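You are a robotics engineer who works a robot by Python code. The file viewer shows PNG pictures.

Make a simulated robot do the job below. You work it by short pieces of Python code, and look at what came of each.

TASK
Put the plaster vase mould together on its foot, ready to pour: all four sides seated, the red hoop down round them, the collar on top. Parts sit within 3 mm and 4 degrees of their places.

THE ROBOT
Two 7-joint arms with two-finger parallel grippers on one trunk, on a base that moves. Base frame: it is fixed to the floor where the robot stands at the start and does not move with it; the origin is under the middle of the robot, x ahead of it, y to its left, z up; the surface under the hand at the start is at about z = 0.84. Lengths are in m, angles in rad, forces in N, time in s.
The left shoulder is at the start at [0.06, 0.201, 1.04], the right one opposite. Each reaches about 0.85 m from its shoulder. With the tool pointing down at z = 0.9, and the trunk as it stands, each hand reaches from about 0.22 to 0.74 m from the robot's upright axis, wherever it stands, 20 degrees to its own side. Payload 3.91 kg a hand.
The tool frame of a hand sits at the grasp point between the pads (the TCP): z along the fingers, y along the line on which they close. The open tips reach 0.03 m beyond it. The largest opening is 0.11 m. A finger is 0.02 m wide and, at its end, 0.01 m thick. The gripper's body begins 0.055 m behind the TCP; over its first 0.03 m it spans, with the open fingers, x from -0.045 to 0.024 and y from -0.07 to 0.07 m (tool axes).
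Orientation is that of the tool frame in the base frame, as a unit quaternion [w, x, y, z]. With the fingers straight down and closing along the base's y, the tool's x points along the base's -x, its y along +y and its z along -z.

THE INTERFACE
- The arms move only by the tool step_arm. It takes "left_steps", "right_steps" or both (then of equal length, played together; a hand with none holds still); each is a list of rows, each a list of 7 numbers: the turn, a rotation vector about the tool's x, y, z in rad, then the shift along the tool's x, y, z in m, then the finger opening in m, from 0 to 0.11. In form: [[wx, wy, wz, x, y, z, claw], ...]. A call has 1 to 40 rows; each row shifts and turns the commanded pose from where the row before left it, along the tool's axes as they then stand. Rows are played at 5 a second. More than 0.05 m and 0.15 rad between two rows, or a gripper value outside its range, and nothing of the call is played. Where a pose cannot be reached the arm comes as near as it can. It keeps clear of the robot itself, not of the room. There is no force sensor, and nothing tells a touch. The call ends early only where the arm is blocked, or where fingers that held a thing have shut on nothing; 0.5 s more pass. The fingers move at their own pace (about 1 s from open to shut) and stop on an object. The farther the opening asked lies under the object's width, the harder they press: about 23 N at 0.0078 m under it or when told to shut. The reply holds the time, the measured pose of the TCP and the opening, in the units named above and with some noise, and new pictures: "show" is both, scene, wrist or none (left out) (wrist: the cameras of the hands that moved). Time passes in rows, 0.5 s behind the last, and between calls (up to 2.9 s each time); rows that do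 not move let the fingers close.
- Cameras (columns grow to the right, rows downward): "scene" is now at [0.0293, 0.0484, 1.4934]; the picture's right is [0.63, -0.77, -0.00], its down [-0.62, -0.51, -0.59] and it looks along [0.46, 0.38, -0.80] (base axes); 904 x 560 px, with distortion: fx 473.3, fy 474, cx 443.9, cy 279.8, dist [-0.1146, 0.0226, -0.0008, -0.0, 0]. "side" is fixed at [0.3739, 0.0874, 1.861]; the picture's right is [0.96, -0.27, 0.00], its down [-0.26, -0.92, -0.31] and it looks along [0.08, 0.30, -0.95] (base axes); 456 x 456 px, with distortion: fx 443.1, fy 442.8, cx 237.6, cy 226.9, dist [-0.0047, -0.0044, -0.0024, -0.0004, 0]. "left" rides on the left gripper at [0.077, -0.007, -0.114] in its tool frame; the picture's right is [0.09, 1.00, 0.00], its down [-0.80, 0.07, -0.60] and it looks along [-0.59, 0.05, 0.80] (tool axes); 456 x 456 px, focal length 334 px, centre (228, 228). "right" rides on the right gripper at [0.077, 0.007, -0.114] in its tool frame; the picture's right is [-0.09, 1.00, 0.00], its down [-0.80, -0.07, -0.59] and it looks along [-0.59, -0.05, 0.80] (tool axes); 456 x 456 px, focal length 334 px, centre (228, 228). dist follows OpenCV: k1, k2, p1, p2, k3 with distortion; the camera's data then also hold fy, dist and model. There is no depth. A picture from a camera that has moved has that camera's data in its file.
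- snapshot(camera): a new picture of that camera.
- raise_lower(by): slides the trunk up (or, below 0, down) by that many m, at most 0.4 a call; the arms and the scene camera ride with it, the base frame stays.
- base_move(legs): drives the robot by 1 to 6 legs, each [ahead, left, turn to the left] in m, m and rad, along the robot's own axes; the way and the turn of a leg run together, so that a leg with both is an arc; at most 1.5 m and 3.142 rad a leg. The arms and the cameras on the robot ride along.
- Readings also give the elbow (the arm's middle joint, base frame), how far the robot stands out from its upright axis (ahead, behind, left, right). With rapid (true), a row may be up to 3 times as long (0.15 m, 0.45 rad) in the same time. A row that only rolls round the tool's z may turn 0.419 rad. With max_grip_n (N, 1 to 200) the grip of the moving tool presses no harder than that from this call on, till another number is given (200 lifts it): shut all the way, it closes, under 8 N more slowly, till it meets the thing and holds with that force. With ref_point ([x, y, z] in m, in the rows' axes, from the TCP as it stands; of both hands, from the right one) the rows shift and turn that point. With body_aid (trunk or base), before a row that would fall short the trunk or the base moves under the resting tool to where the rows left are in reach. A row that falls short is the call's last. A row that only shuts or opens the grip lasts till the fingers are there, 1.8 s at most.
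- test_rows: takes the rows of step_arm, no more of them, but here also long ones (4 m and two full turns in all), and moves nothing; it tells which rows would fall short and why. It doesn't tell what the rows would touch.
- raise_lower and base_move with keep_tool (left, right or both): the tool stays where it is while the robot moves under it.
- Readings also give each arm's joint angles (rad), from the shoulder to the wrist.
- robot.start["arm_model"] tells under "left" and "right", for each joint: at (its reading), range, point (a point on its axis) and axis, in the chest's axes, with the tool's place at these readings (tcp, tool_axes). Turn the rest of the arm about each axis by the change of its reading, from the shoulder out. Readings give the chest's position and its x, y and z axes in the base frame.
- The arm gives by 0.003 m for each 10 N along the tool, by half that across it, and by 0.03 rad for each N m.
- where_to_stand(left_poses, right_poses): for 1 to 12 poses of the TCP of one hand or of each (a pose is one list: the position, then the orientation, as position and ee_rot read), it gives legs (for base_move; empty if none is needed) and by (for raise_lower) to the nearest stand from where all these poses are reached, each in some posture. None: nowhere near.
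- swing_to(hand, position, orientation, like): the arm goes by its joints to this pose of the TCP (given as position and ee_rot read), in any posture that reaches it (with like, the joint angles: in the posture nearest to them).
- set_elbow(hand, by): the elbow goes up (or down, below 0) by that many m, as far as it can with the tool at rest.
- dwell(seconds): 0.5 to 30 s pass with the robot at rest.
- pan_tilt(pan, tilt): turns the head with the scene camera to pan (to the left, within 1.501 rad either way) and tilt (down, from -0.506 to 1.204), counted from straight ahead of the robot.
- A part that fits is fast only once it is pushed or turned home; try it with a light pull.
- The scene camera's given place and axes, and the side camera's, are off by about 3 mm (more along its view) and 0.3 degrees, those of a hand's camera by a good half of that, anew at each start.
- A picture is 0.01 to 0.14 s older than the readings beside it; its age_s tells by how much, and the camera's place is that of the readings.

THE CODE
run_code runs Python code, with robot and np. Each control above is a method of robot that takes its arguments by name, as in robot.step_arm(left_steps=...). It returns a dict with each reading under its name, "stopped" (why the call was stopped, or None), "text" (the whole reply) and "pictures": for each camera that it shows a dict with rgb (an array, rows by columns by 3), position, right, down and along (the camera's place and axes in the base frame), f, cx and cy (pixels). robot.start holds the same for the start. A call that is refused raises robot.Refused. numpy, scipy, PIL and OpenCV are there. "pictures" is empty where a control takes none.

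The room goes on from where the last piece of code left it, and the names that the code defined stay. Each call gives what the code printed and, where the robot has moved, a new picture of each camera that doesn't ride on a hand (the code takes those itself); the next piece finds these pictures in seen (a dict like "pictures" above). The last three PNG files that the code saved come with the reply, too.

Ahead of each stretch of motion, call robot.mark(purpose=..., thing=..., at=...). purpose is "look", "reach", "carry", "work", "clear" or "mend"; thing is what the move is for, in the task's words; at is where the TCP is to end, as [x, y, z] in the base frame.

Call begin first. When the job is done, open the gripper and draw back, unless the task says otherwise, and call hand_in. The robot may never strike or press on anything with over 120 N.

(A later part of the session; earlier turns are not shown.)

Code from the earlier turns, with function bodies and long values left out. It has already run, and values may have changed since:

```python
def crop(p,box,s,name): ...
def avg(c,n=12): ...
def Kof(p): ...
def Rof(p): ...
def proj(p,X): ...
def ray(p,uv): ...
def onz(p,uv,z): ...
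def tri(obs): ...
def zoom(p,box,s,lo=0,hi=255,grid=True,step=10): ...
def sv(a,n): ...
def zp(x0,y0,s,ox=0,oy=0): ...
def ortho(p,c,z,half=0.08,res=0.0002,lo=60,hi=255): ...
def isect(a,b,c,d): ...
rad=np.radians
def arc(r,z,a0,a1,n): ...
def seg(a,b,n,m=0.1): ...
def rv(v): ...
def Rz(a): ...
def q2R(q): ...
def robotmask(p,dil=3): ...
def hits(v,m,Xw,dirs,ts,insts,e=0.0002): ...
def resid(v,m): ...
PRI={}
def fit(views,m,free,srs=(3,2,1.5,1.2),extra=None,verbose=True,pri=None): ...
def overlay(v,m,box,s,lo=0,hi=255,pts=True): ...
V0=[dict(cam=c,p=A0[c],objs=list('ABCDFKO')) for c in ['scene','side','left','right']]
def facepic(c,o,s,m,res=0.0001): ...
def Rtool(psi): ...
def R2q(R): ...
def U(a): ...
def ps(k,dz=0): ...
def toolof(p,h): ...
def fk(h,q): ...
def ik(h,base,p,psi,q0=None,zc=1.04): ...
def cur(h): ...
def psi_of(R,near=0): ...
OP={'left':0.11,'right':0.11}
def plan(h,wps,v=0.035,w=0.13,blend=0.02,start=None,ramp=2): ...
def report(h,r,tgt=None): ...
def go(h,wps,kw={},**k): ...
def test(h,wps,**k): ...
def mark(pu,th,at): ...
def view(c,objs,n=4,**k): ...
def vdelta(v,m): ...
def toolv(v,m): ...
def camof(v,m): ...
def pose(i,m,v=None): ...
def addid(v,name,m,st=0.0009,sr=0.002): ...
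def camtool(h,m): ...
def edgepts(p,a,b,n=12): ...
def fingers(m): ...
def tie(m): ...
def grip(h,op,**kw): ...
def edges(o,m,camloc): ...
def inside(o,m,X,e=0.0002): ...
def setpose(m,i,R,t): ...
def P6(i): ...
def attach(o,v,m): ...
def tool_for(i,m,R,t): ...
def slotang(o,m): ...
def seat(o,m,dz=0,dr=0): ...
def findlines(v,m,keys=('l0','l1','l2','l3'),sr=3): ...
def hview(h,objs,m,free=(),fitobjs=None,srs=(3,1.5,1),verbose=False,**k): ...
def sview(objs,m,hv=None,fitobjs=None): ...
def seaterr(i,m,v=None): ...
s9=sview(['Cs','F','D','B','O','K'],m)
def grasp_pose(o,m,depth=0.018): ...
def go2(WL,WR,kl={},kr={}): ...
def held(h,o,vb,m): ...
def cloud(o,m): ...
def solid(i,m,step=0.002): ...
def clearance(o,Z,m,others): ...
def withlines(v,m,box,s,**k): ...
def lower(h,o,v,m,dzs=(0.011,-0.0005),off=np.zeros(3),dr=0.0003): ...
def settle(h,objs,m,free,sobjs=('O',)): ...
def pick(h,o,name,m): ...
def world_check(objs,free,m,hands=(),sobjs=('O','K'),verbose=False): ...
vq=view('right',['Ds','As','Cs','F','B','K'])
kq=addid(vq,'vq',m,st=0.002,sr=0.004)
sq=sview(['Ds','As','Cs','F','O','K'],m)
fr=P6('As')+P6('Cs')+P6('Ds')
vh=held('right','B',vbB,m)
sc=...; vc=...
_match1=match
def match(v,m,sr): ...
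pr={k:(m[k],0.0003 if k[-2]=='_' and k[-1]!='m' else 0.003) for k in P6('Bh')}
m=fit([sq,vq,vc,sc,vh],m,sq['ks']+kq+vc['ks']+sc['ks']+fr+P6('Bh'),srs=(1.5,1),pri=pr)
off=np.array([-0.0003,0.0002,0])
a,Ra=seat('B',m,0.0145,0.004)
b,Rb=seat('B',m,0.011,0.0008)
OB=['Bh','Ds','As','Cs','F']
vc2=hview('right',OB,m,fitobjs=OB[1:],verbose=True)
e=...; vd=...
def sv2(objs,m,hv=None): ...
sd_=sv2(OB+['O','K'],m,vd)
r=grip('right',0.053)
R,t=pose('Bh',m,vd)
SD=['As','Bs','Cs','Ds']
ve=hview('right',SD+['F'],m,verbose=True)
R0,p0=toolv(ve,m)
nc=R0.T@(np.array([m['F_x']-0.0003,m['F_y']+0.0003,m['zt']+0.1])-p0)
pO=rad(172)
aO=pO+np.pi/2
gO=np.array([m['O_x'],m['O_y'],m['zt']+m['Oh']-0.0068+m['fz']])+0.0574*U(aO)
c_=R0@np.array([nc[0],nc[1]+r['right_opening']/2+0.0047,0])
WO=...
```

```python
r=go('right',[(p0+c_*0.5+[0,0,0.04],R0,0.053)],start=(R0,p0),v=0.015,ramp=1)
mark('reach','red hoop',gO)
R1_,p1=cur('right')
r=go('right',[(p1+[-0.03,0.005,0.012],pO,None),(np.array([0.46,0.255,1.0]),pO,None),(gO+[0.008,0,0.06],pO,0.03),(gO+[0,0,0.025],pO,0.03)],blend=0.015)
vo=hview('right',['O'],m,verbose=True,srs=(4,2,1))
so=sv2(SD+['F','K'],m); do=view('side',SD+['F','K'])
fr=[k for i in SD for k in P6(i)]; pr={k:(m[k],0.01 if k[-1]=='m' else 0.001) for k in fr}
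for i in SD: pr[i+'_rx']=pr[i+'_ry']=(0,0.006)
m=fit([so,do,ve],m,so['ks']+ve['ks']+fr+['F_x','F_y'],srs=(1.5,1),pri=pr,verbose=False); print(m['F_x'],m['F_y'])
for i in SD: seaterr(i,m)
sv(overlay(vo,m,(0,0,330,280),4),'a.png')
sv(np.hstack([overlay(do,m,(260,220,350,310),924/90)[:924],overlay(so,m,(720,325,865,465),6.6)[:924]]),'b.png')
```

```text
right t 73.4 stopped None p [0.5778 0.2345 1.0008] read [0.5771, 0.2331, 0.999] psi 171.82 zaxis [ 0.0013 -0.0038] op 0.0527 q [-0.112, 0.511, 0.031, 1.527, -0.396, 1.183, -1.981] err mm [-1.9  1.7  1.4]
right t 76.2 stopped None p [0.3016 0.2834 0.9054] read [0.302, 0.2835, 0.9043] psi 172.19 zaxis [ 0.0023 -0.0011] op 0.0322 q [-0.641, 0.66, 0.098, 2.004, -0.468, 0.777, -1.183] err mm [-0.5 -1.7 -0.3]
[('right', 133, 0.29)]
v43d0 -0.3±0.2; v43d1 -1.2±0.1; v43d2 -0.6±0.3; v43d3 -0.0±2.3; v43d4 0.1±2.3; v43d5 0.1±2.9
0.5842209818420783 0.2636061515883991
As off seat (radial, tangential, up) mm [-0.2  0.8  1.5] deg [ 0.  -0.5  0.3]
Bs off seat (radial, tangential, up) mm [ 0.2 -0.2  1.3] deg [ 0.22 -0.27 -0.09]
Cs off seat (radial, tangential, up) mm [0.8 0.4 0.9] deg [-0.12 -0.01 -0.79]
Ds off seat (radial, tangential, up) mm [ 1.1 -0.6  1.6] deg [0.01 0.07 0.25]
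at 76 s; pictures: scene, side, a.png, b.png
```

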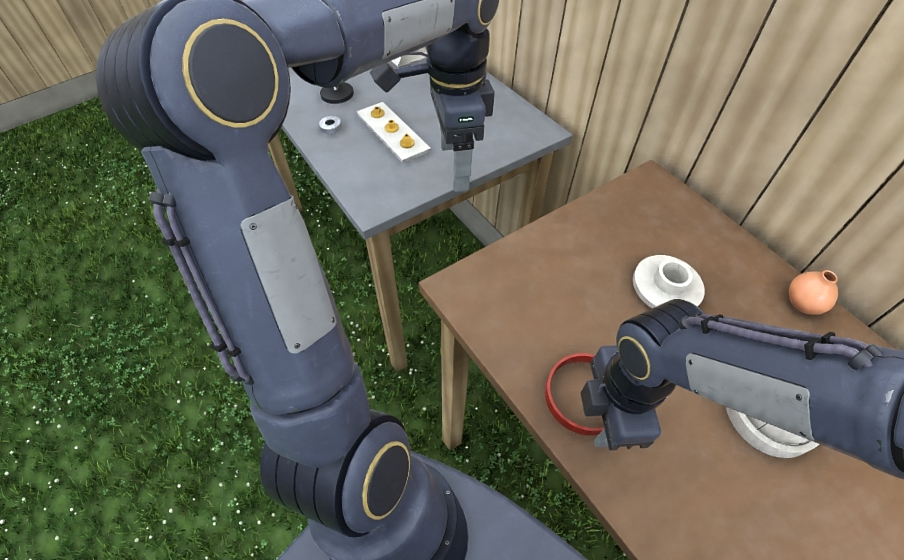

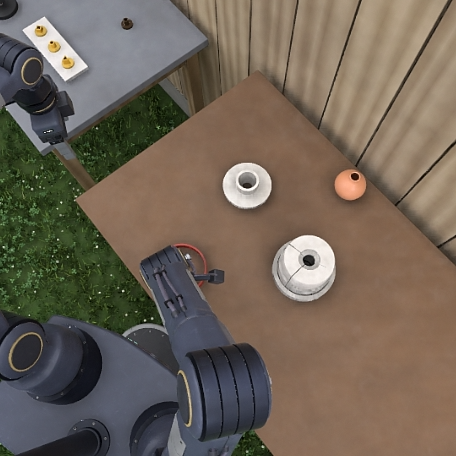

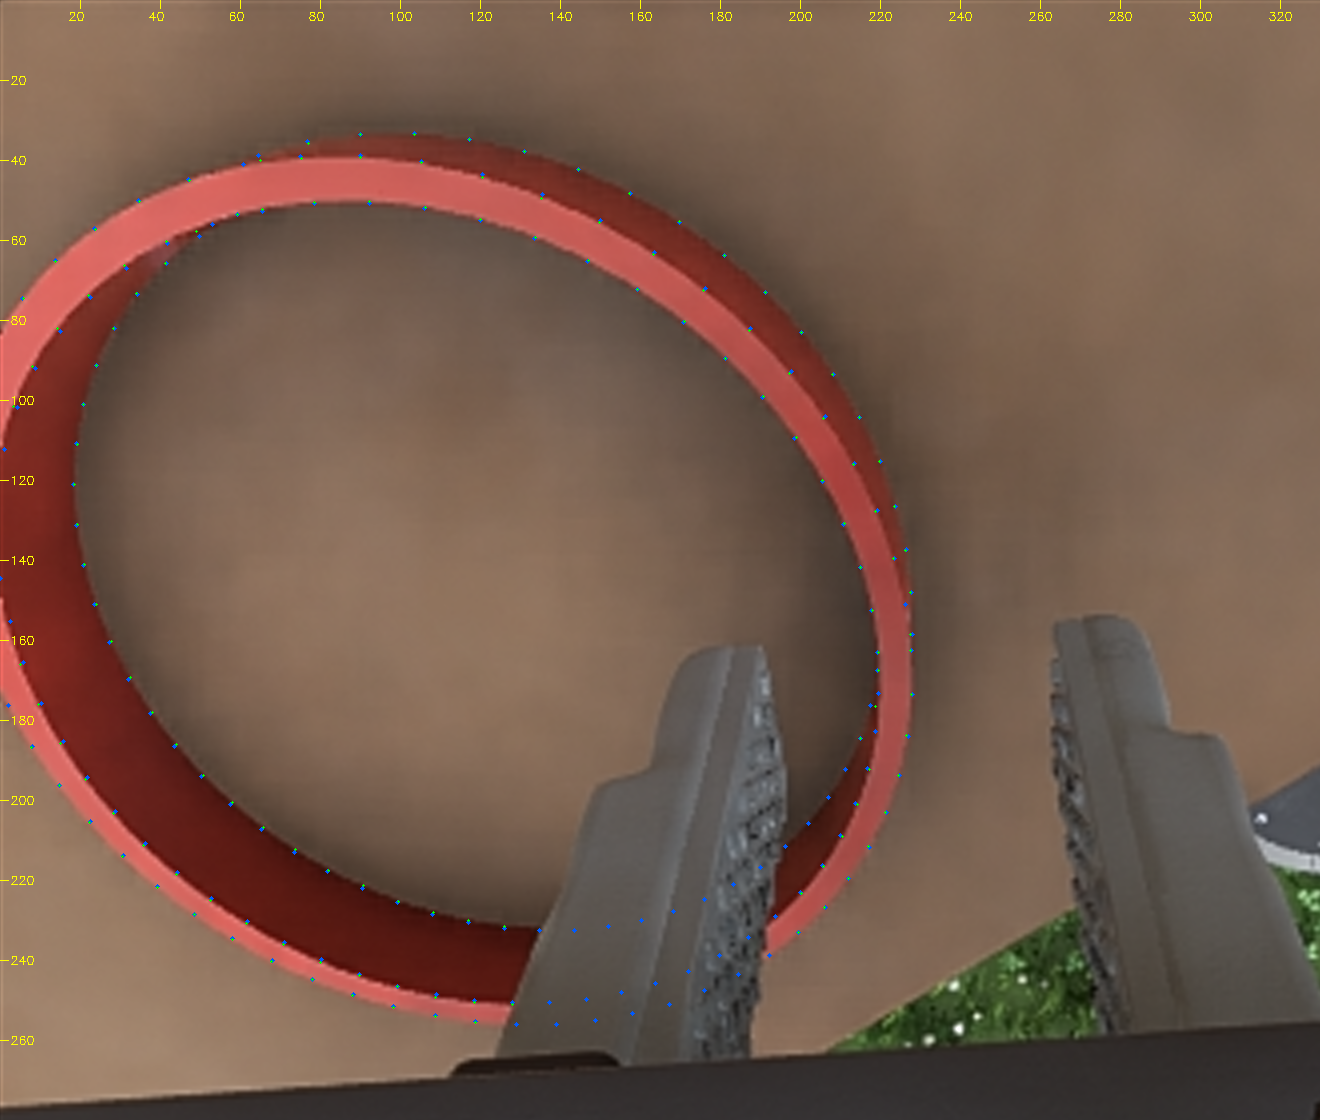

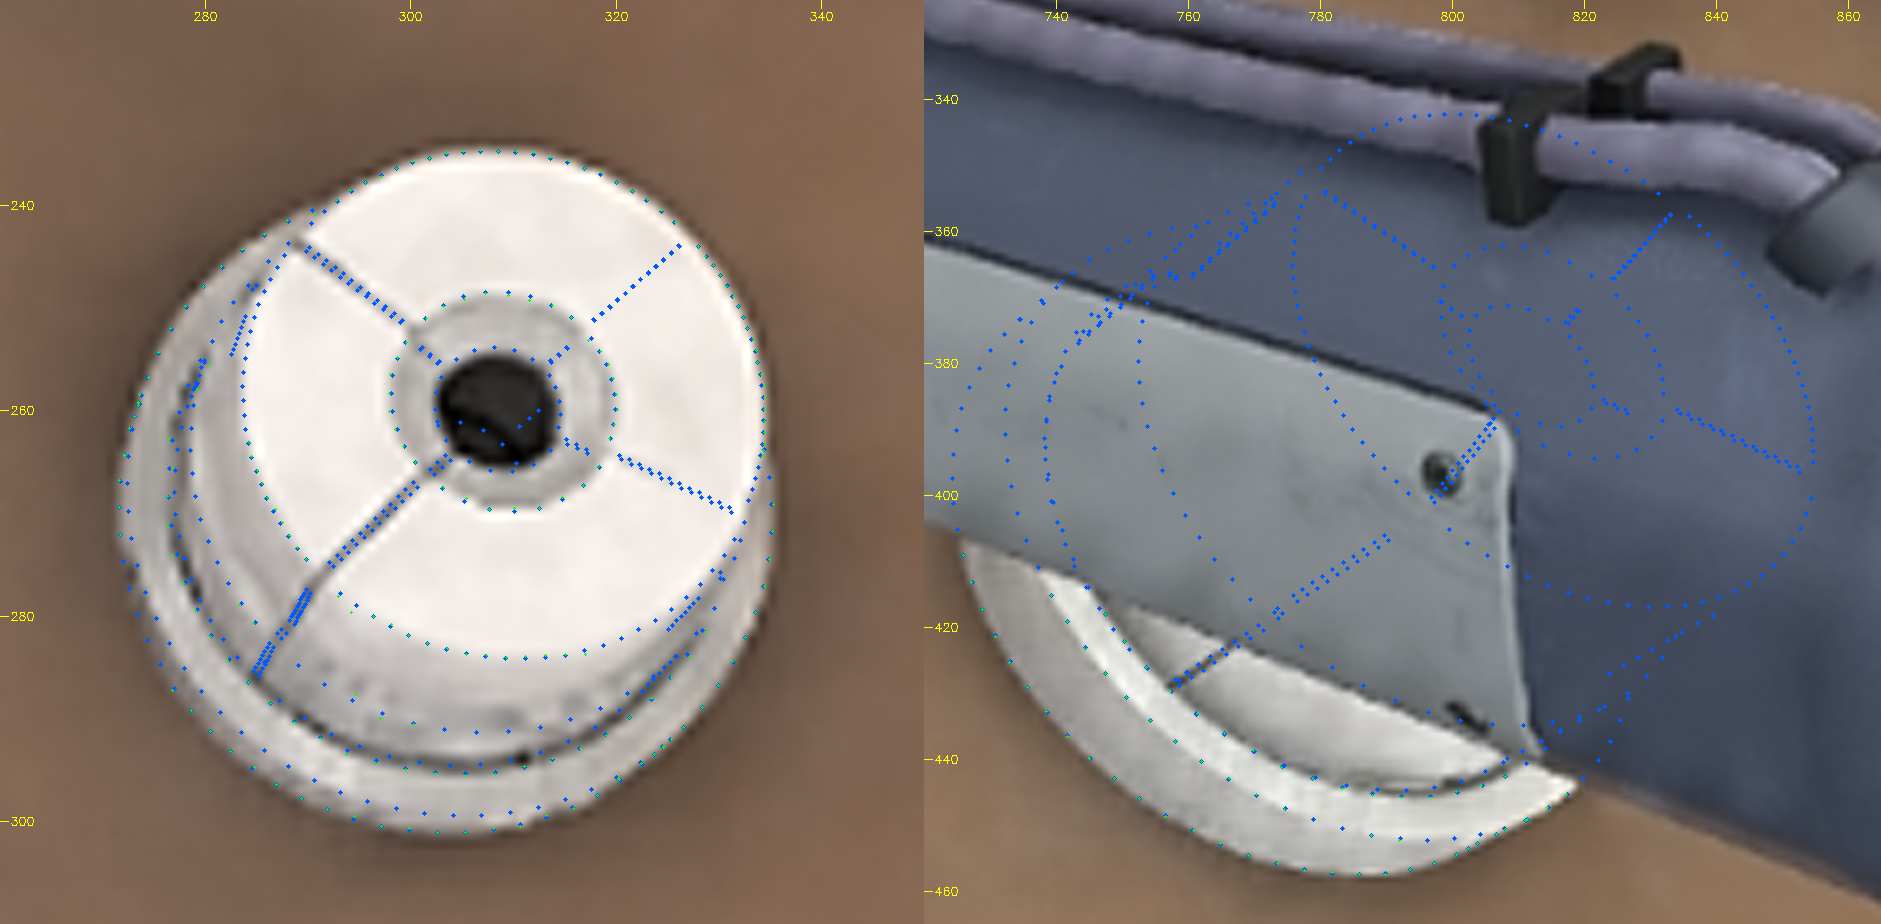

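```python
m['ORib']=m['ORi']
m=fit([V0[0],V0[1],V0[2],s9,vo],m,vo['ks']+['ORo','ORi','ORib','Oh','O_x','O_y'],srs=(1.2,1))
gO=np.array([m['O_x'],m['O_y'],m['zt']+m['Oh']-0.0068+m['fz']])+((m['ORo']+m['ORi'])/2-0.0004)*U(aO)
Rt,pt=toolv(vo,m); print(Rt.T@(gO-pt)*1000)
mark('reach','red hoop',gO)
r=go('right',[(gO+[0,0,0.012],pO,0.022),(gO,pO,0.016)],start=toolv(vo,m),v=0.01,blend=0.003,ramp=1)
vo2=hview('right',['O'],m,verbose=True); Rt,pt=toolv(vo2,m); e=Rt.T@(gO-pt)*1000; print('grasp error in tool',e)
if np.abs(e).max()<1.5: r=grip('right',0.0)
sv(np.hstack([overlay(vo2,m,(0,20,300,290),3),zoom(avg('right',2),(0,20,300,290),3,step=20)]),'a.png')
```

```text
[('scene', 830, 0.19), ('side', 753, 0.16), ('left', 364, 0.17), ('scene', 748, 0.17), ('right', 132, 0.09)]
v43d0 -0.4±0.3; v43d1 -1.2±0.2; v43d2 -0.2±0.4; v43d3 0.1±2.2; v43d4 0.9±2.3; v43d5 0.1±2.9; ORo 59.8±0.1; ORi 55.7±0.1; ORib 55.6±0.1; Oh 19.4±0.2; O_x 310.0±0.1; O_y 341.8±0.1
[ 0.389  -2.9704 23.7386]
right t 77.7 stopped None p [0.3011 0.2863 0.8792] read [0.302, 0.2865, 0.88] psi 171.74 zaxis [ 0.001  -0.0067] op 0.015 q [-0.641, 0.73, 0.073, 2.0, -0.494, 0.714, -1.157] err mm [-0.9  1.3 -2.3]
[('right', 96, 0.09)]
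v45d0 1.1±0.2; v45d1 -0.2±0.1; v45d2 1.4±0.3; v45d3 2.0±2.1; v45d4 0.2±2.2; v45d5 -0.7±2.9
grasp error in tool [-0.0551  1.1351 -0.9069]
right t 78.3 stopped None p [0.3013 0.2858 0.8795] read [0.3015, 0.2852, 0.8794] psi 171.68 zaxis [0.0037 0.0003] op 0.0047 q [-0.642, 0.724, 0.07, 2.011, -0.499, 0.703, -1.152]
at 78 s; pictures: scene, side, a.png
```

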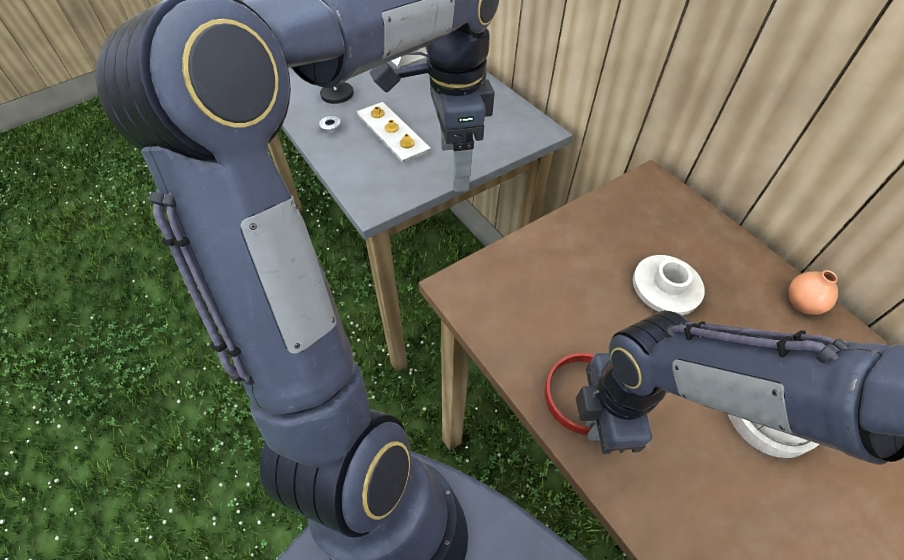

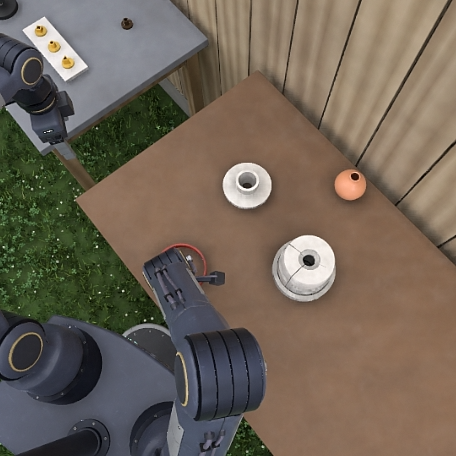

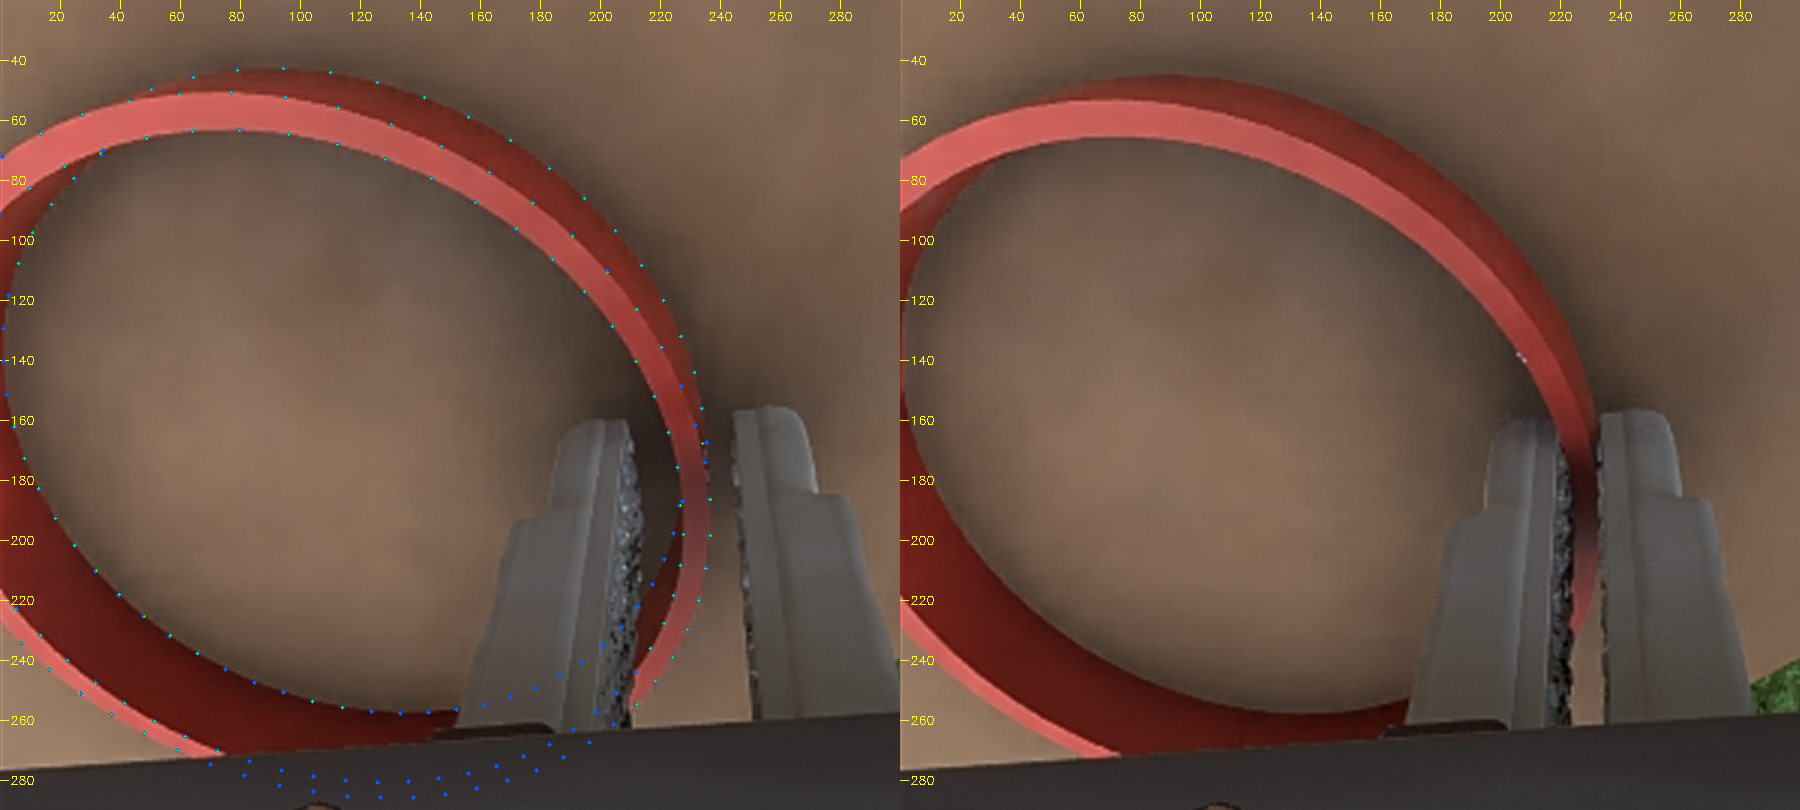

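```python
vh=held('right','O',vo2,m)
ZF=0.0211
def topc(m):
    c=np.mean([pose(i,m)[1]+pose(i,m)[0]@[0,0,m['H']] for i in SD],0); c[2]=m['zt']+ZF+m['H']; return c
def round_tool(i,m,t,psi):
    return tool_for(i,m,Rz(psi+m[i+'_m']),t)
tc=topc(m); print('top',tc)
pe,Re=round_tool('Oh',m,tc+[0,0,-0.010],pO)
mark('carry','red hoop',pe)
R0,p0=cur('right')
r=go('right',[(p0+[0,0,0.03],R0,None),(np.array([0.41,0.255,pe[2]+0.035]),R0,None)],blend=0.012)
vh2=view('right',['Oh']); PO=[k for k in P6('Oh') if k!='Oh_m']
m=fit([vh2],m,PO,srs=(4,2,1))
sv(overlay(vh2,m,(0,0,330,280),3),'a.png')
```

```text
[('right', 79, 0.1)]
Oh_x 0.6±0.5; Oh_y -57.3±0.4; Oh_z -40.2±0.8; Oh_rx -0.02±0.21; Oh_ry -0.05±0.17; Oh_m -171.55±3.16
top [0.5834 0.2644 0.9495]
right t 80.4 stopped None p [0.4102 0.2572 1.0146] read [0.4098, 0.2581, 1.0143] psi 171.76 zaxis [-0.0014 -0.0041] op 0.0047 q [-0.407, 0.391, 0.124, 1.826, -0.386, 1.143, -1.559] err mm [0.2 2.2 0. ]
[('right', 89, 0.15)]
Oh_x 1.4±0.1; Oh_y -57.5±0.1; Oh_z -41.9±0.3; Oh_rx 0.87±0.21; Oh_ry -0.08±0.17
at 80 s; pictures: scene, side, a.png
```

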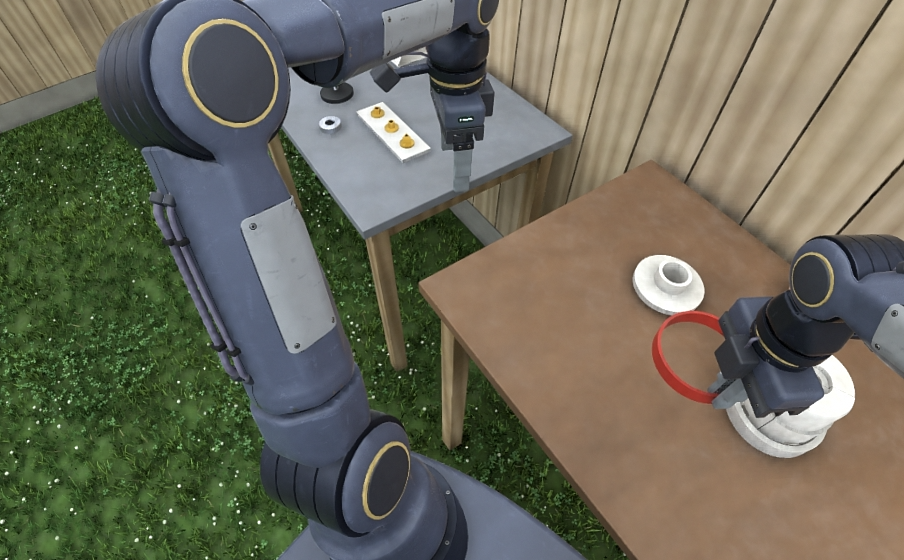

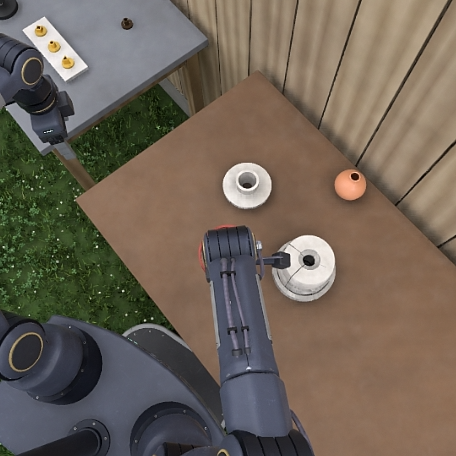

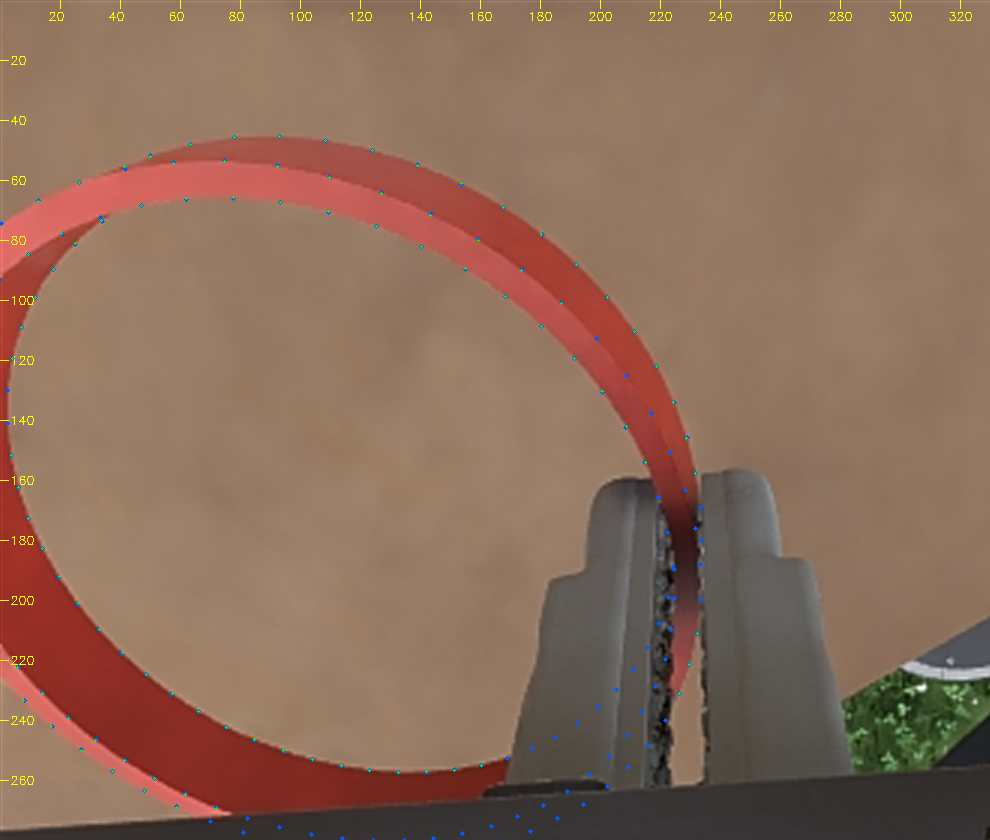

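```python
pe,Re=round_tool('Oh',m,tc+[0,0,0.007],pO)
r=go('right',[(pe+[-0.012,0.003,0.016],Re,None),(pe,Re,None)],blend=0.008,v=0.03)
OO=['Oh']+SD+['F']
vc=hview('right',OO,m,fitobjs=OO[1:],verbose=True); sc2=sv2(OO+['K'],m,vc); dc=view('side',OO+['K'],hv=vc); vc['fit']=OO
m=fit([vc,sc2,dc],m,vc['ks']+sc2['ks']+PO,srs=(1.5,1))
def rerr(i,m,v=None,z=None):
    R,t=pose(i,m,v); c=tc.copy()
    if z is not None: c[2]=z
    print(i,'off mm',((t-c)*1000).round(1),'tilt deg',np.degrees(R[:2,2]).round(2)); return t-c
rerr('Oh',m,vc)
sv(np.hstack([overlay(vc,m,(0,0,290,280),3.3),overlay(sc2,m,(720,325,875,465),6.6)]),'a.png')
```

```text
right t 83.1 stopped None p [0.5773 0.2066 0.9983] read [0.5779, 0.2072, 0.9979] psi 172.04 zaxis [0.0036 0.0144] op 0.0047 q [-0.065, 0.443, 0.028, 1.609, -0.391, 1.138, -2.025] err mm [0.6 0.  0.8]
[('right', 169, 0.19)]
v46d0 2.6±0.2; v46d1 -0.4±0.2; v46d2 -0.7±0.1; v46d3 0.7±1.3; v46d4 2.2±0.9; v46d5 -5.6±2.5
[('right', 252, 0.2), ('scene', 457, 0.12), ('side', 234, 0.16)]
v46d0 2.6±0.2; v46d1 -0.3±0.2; v46d2 -0.8±0.1; v46d3 -0.1±1.2; v46d4 1.7±0.9; v46d5 -5.4±2.5; s47d0 -1.1±0.6; s47d1 -0.7±0.6; s47d2 -0.4±0.5; s47d3 0.8±0.7; s47d4 -0.6±0.9; s47d5 -1.0±0.7; Oh_x 1.6±0.1; Oh_y -57.7±0.1; Oh_z -42.5±0.2; Oh_rx 0.57±0.19; Oh_ry -0.11±0.15
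Oh off mm [ 3.3 -0.1  6.4] tilt deg [ 0.07 -0.26]
at 83 s; pictures: scene, side, a.png
```

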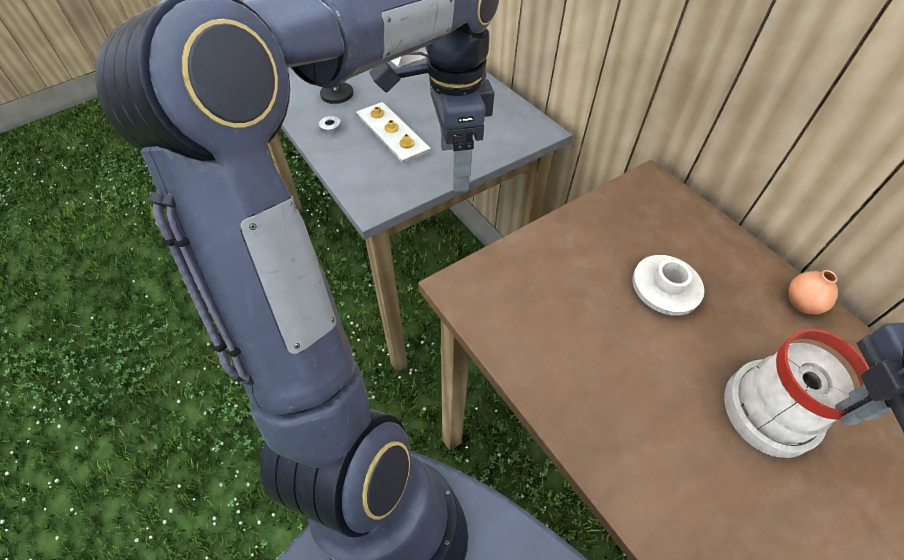

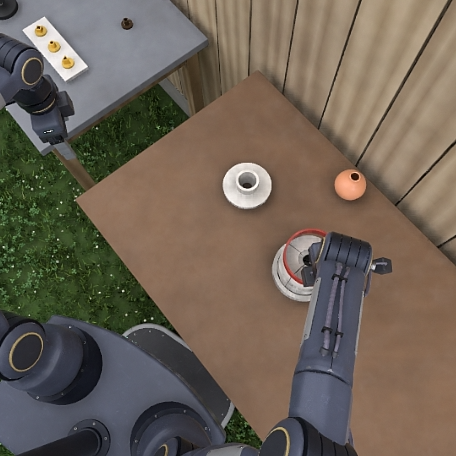

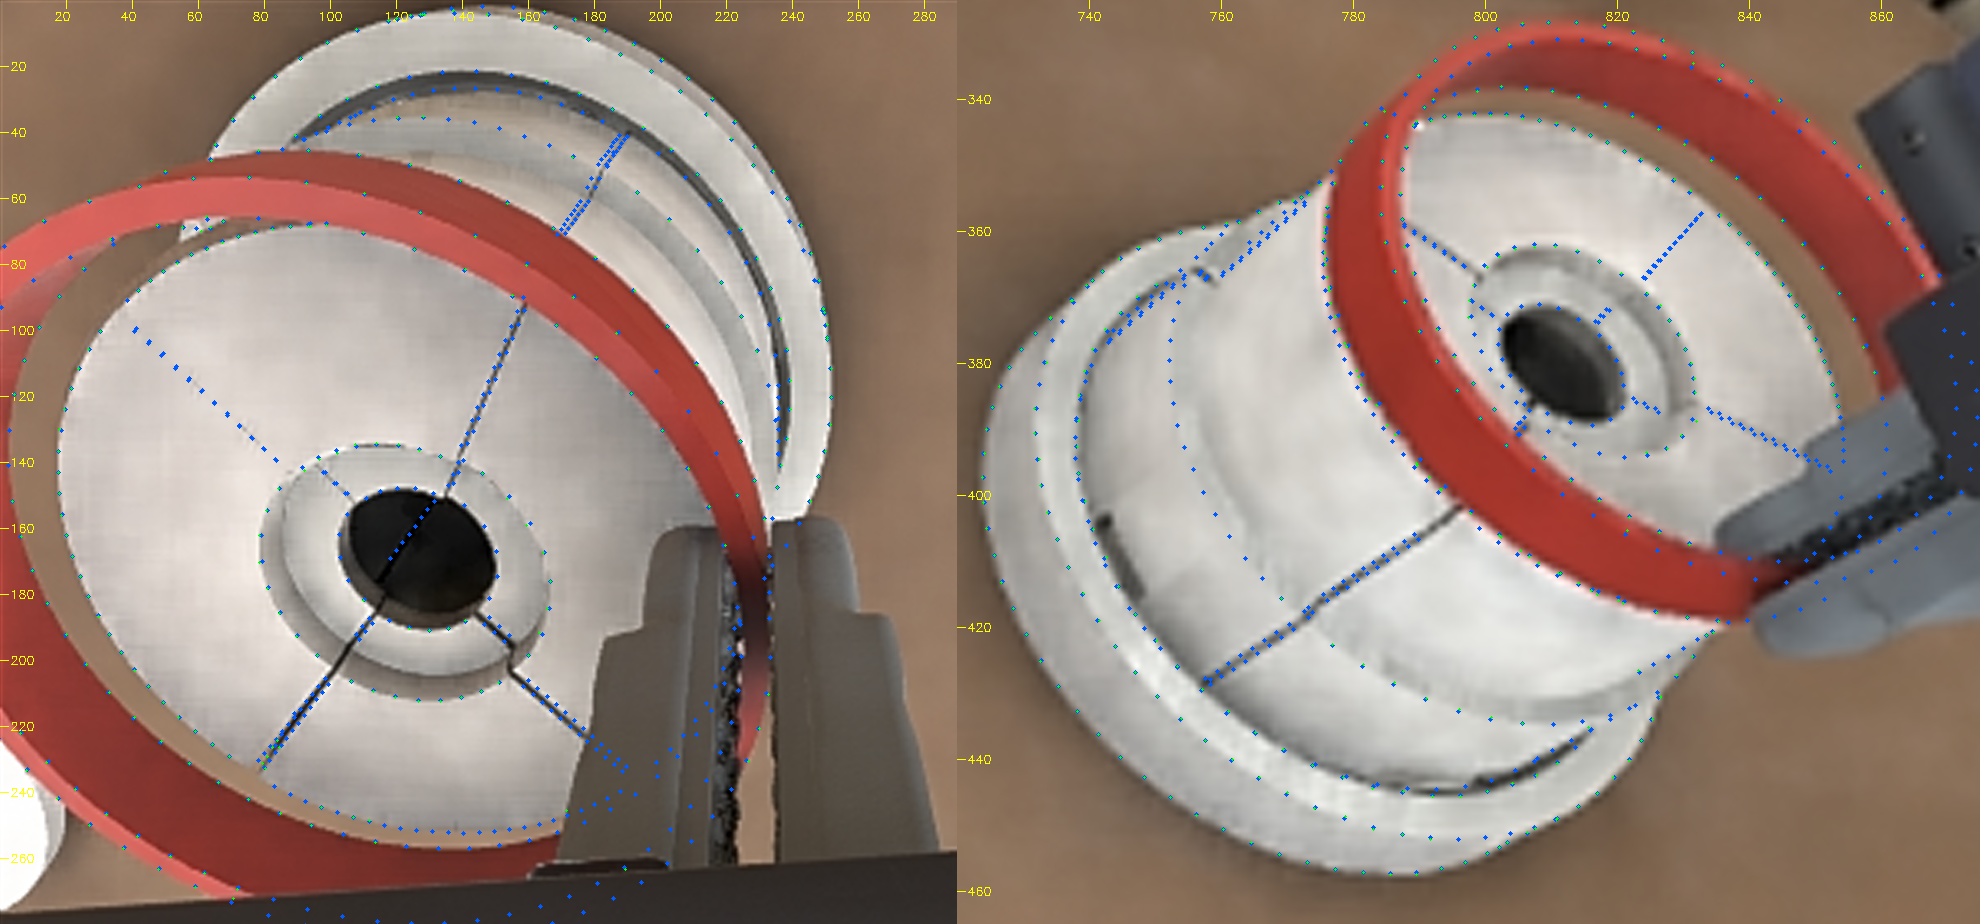

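```python
pO2=psi_of(toolv(vc,m)[0],pO)
W=[round_tool('Oh',m,tc+[0,0,dz],pO2)+(None,) for dz in (0.003,-0.011)]
r=go('right',W,start=toolv(vc,m),v=0.003,blend=0.0006,ramp=1)
vd=hview('right',OO,m,fitobjs=OO[1:],verbose=True); sd_=sv2(OO+['K'],m,vd); dd=view('side',OO+['K'],hv=vd); vd['fit']=OO
m=fit([vd,sd_,dd],m,vd['ks']+sd_['ks']+PO,srs=(2,1)); rerr('Oh',m,vd)
sv(np.hstack([overlay(vd,m,(0,0,290,280),3.3),overlay(sd_,m,(720,325,875,465),6.6)]),'a.png')
```

```text
right t 85.0 stopped None p [0.5758 0.2058 0.9832] read [0.5743, 0.2067, 0.9809] psi 171.99 zaxis [0.0008 0.0165] op 0.0047 q [-0.059, 0.459, 0.026, 1.641, -0.398, 1.091, -2.012] err mm [-0.8 -0.8  2.9]
[('right', 163, 0.15)]
v48d0 0.3±0.2; v48d1 0.1±0.1; v48d2 -1.4±0.1; v48d3 2.6±1.3; v48d4 0.9±0.9; v48d5 -1.9±2.3
[('right', 226, 0.14), ('scene', 413, 0.1), ('side', 221, 0.17)]
v48d0 0.2±0.2; v48d1 0.2±0.1; v48d2 -1.4±0.1; v48d3 1.7±1.2; v48d4 0.6±0.9; v48d5 -1.8±2.3; s49d0 -0.7±0.6; s49d1 -1.0±0.7; s49d2 -0.4±0.6; s49d3 1.1±0.7; s49d4 -0.2±0.9; s49d5 -0.9±0.7; Oh_x 1.4±0.1; Oh_y -57.8±0.2; Oh_z -42.4±0.3; Oh_rx 0.37±0.25; Oh_ry 0.11±0.25
Oh off mm [-0.7 -0.1 -8.9] tilt deg [-0.08 -0.66]
at 85 s; pictures: scene, side, a.png
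```

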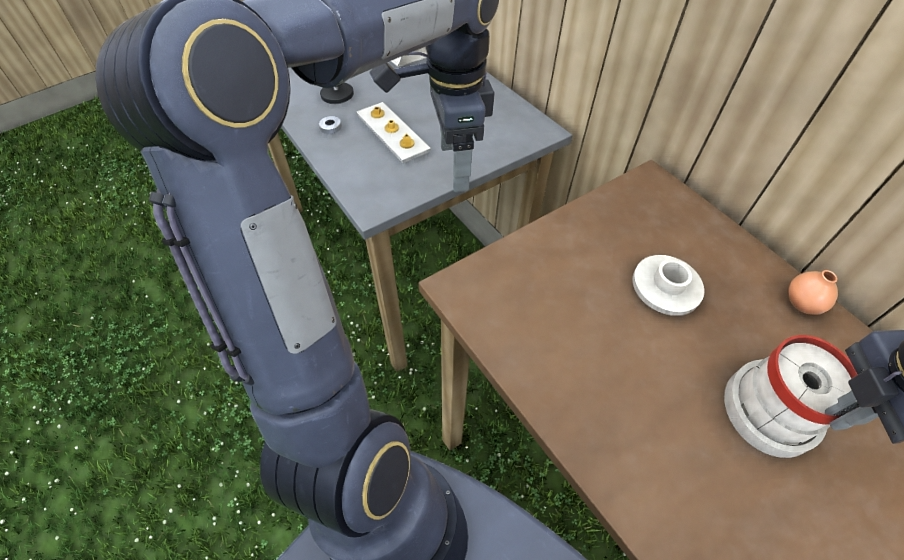

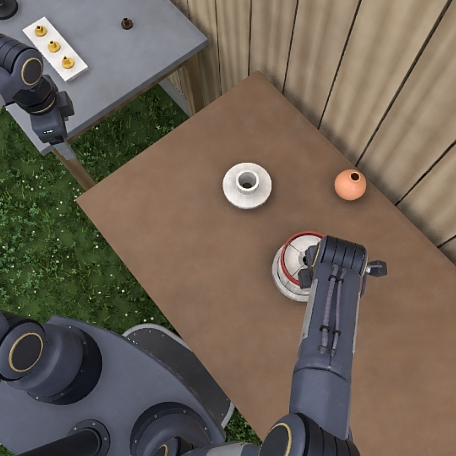

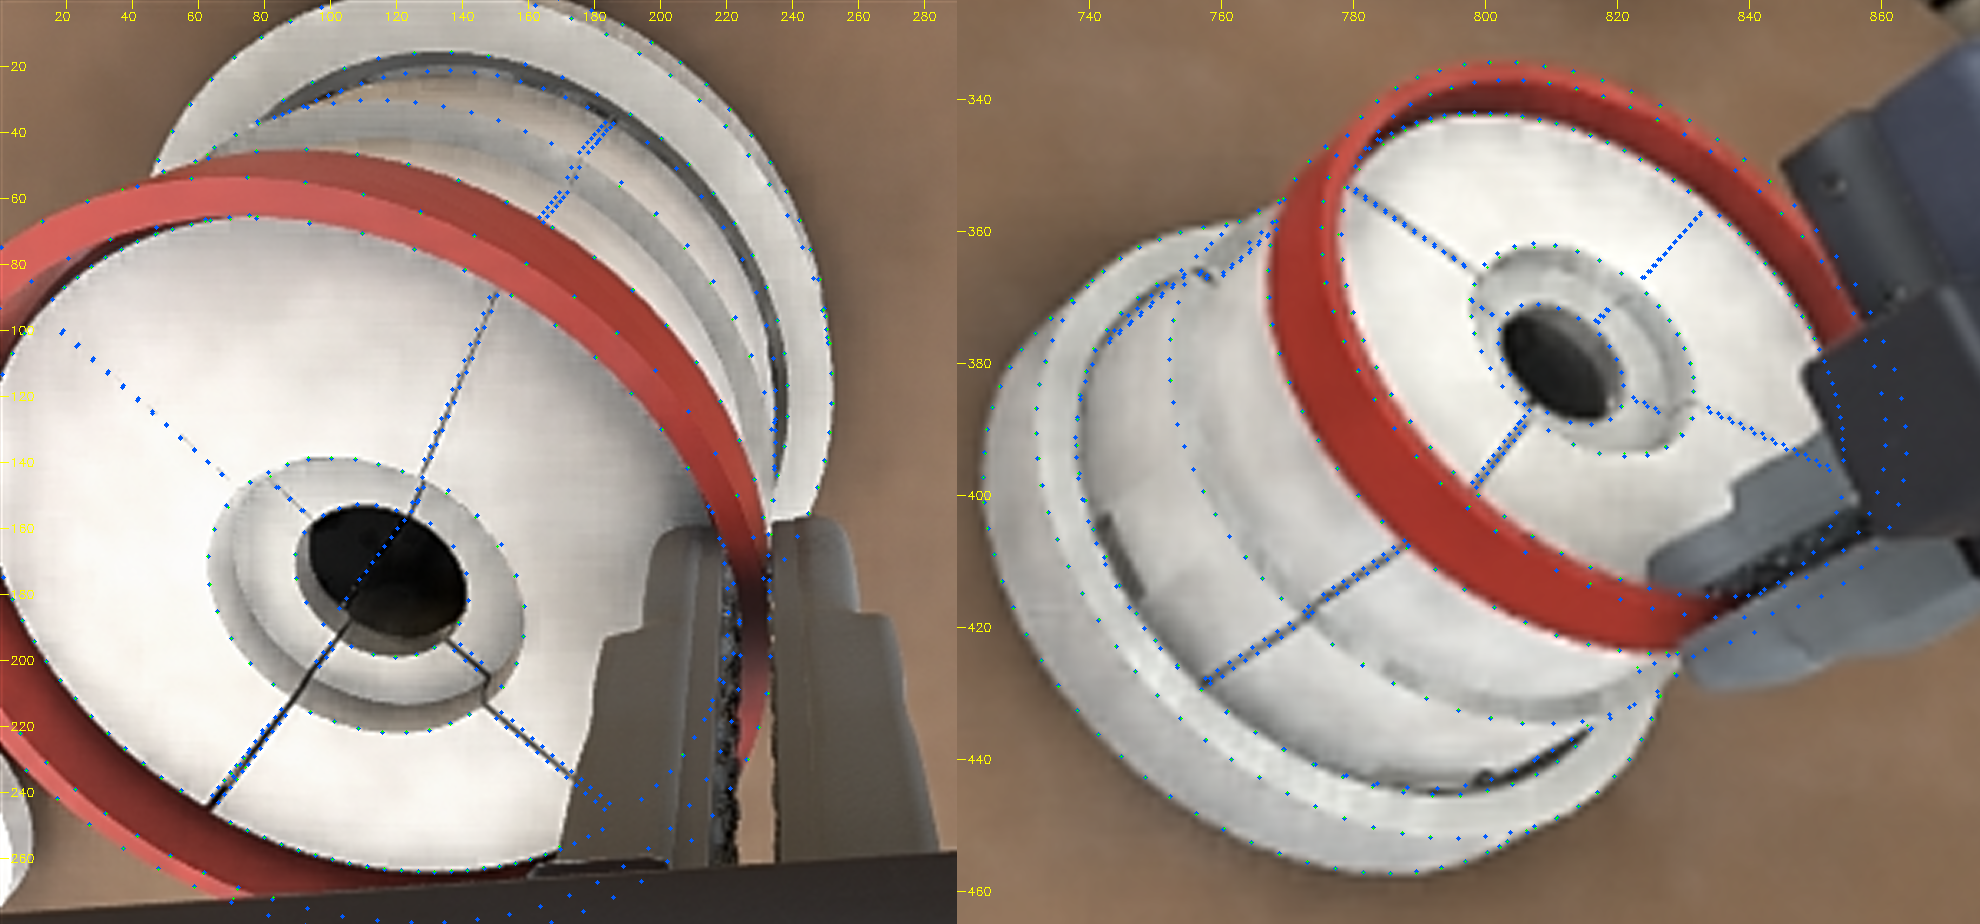

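```python
r=robot.step_arm(right_steps=[[0,0,0,0.0003,0,0.0017,0.0],[0,0,0,0,0,0,0.0],[0,0,0,0,0,0,0.022]]); OP['right']=0.022; report('right',r)
sv(np.hstack([zoom(avg('right',2),(0,0,290,280),3.3,step=20),zoom(avg('scene',3),(720,325,875,465),6.6,step=20)]),'a.png')
```

```text
right t 86.1 stopped None p [0.5756 0.2069 0.982 ] read [0.5738, 0.2066, 0.9822] psi 172.05 zaxis [0.0021 0.0175] op 0.0213 q [-0.056, 0.461, 0.026, 1.639, -0.396, 1.087, -2.016]
at 86 s; pictures: scene, side, a.png
```

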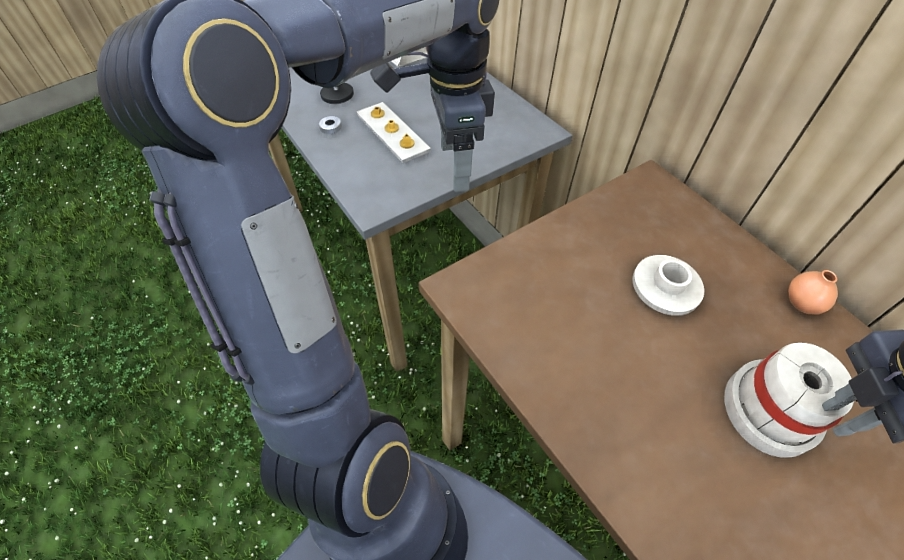

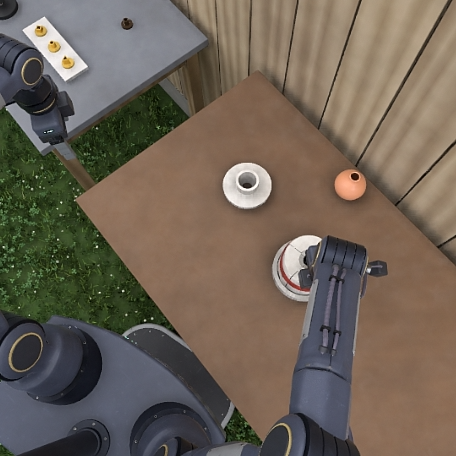

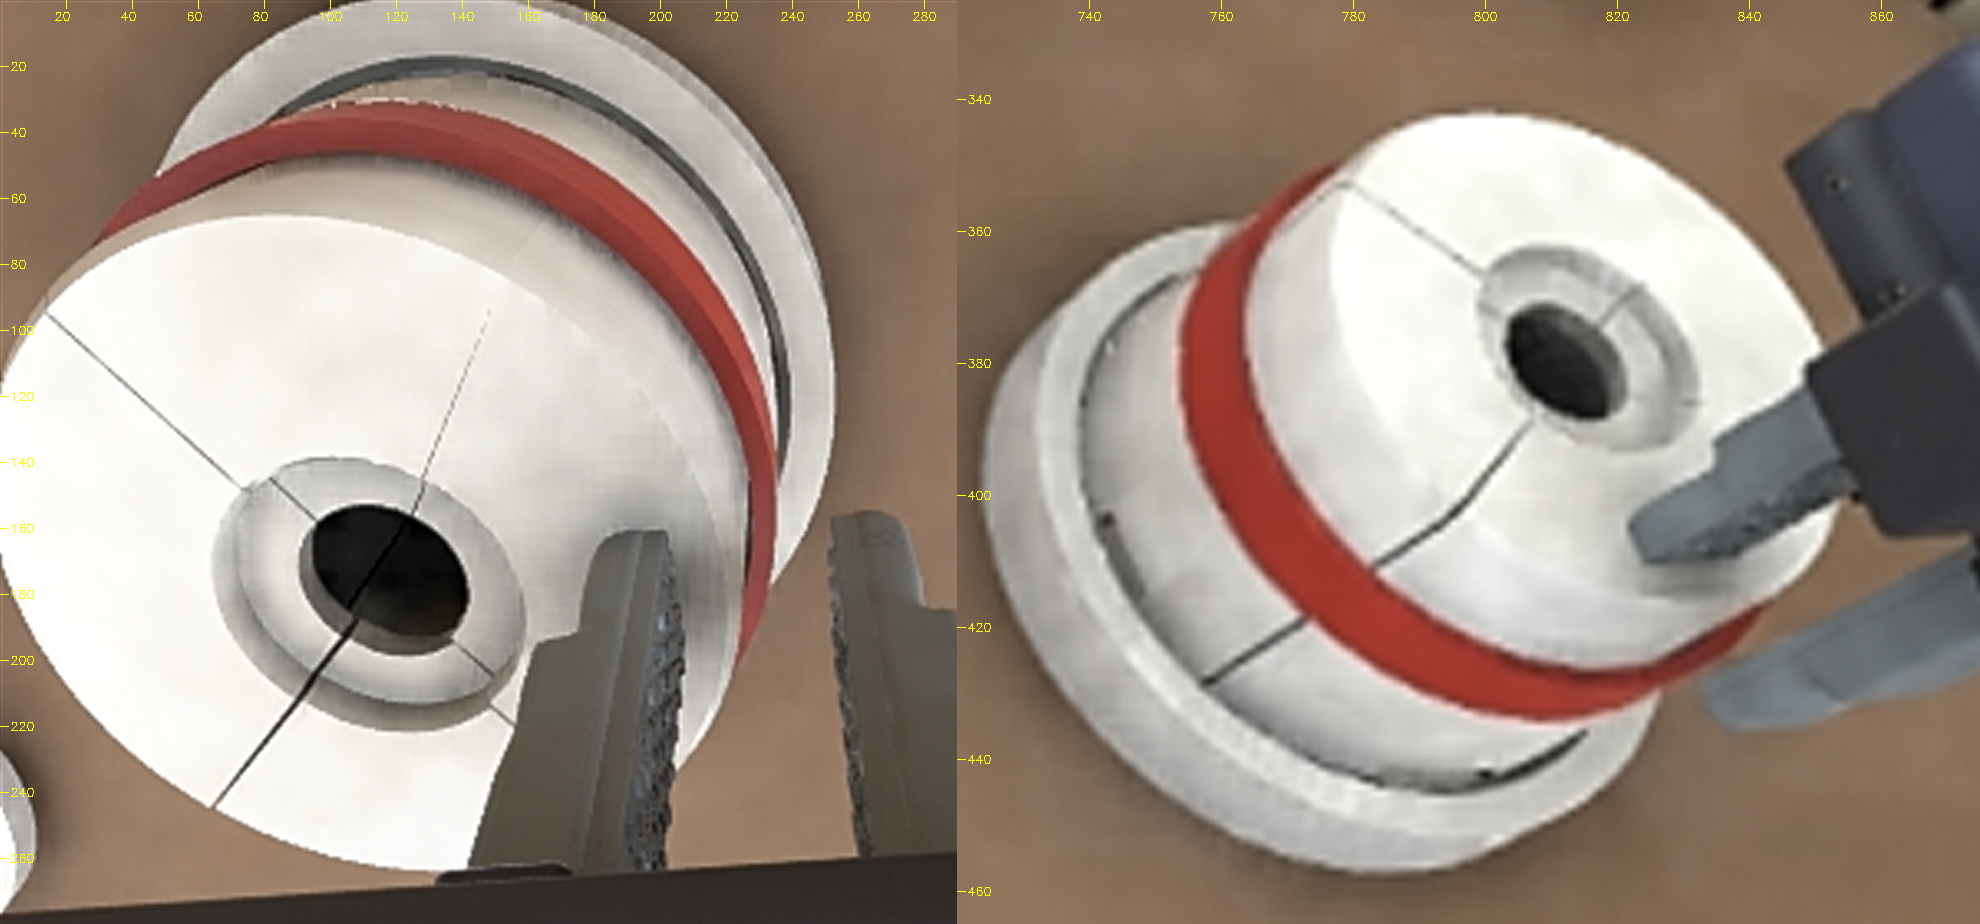

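```python
setpose(m,'Os',np.eye(3),np.array([tc[0],tc[1],m['zt']+ZF+m['hs']]))
OO=['Os']+SD+['F']; POs=[k for k in P6('Os') if k!='Os_m']
vf=hview('right',OO,m,fitobjs=OO[1:]); sf=sv2(OO+['K'],m); df=view('side',OO+['K']); vf['fit']=OO
def sidepri(m):
    pr={k:(m[k],0.01 if k[-1]=='m' else 0.001) for i in SD for k in P6(i)}
    for i in SD: pr[i+'_rx']=pr[i+'_ry']=(0,0.006)
    return pr
m=fit([vf,sf,df],m,vf['ks']+sf['ks']+POs+fr,srs=(2,1.2,1),pri=sidepri(m),verbose=False)
tc=topc(m); print('top',tc)
rerr('Os',m,z=m['zt']+ZF+m['hs'])
for i in SD: seaterr(i,m)
sv(np.hstack([overlay(vf,m,(0,0,290,280),3.3),overlay(sf,m,(720,325,875,465),6.6)]),'a.png')
pK=rad(150); gK=np.array([m['K_x'],m['K_y'],m['zt']+m['Kz2']+0.005+m['fz']])
R0,p0=toolv(vf,m)
WK=[(p0+[0,0,0.03],R0,0.03),(p0+[-0.02,0.11,0.04],None,None),(gK+[0.006,-0.03,0.085],pK,0.085),(gK+[0,0,0.04],pK,0.085)]
test('right',WK+[(gK,pK,0.08)],start=(R0,p0),blend=0.01)
```

```text
top [0.584  0.264  0.9495]
Os off mm [ 0.6 -0.6  1.1] tilt deg [-0.87 -0.26]
As off seat (radial, tangential, up) mm [0.3 0.7 1.4] deg [-0.07 -0.38  0.3 ]
Bs off seat (radial, tangential, up) mm [ 0.1 -0.   2. ] deg [ 0.09 -0.36 -0.09]
Cs off seat (radial, tangential, up) mm [0.6 0.2 1. ] deg [-0.02  0.04 -0.5 ]
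Ds off seat (radial, tangential, up) mm [-0.1  1.   1.7] deg [-0.    0.18  0.61]
14 rows: every row is in reach
at 86 s; pictures: scene, side, a.png
```

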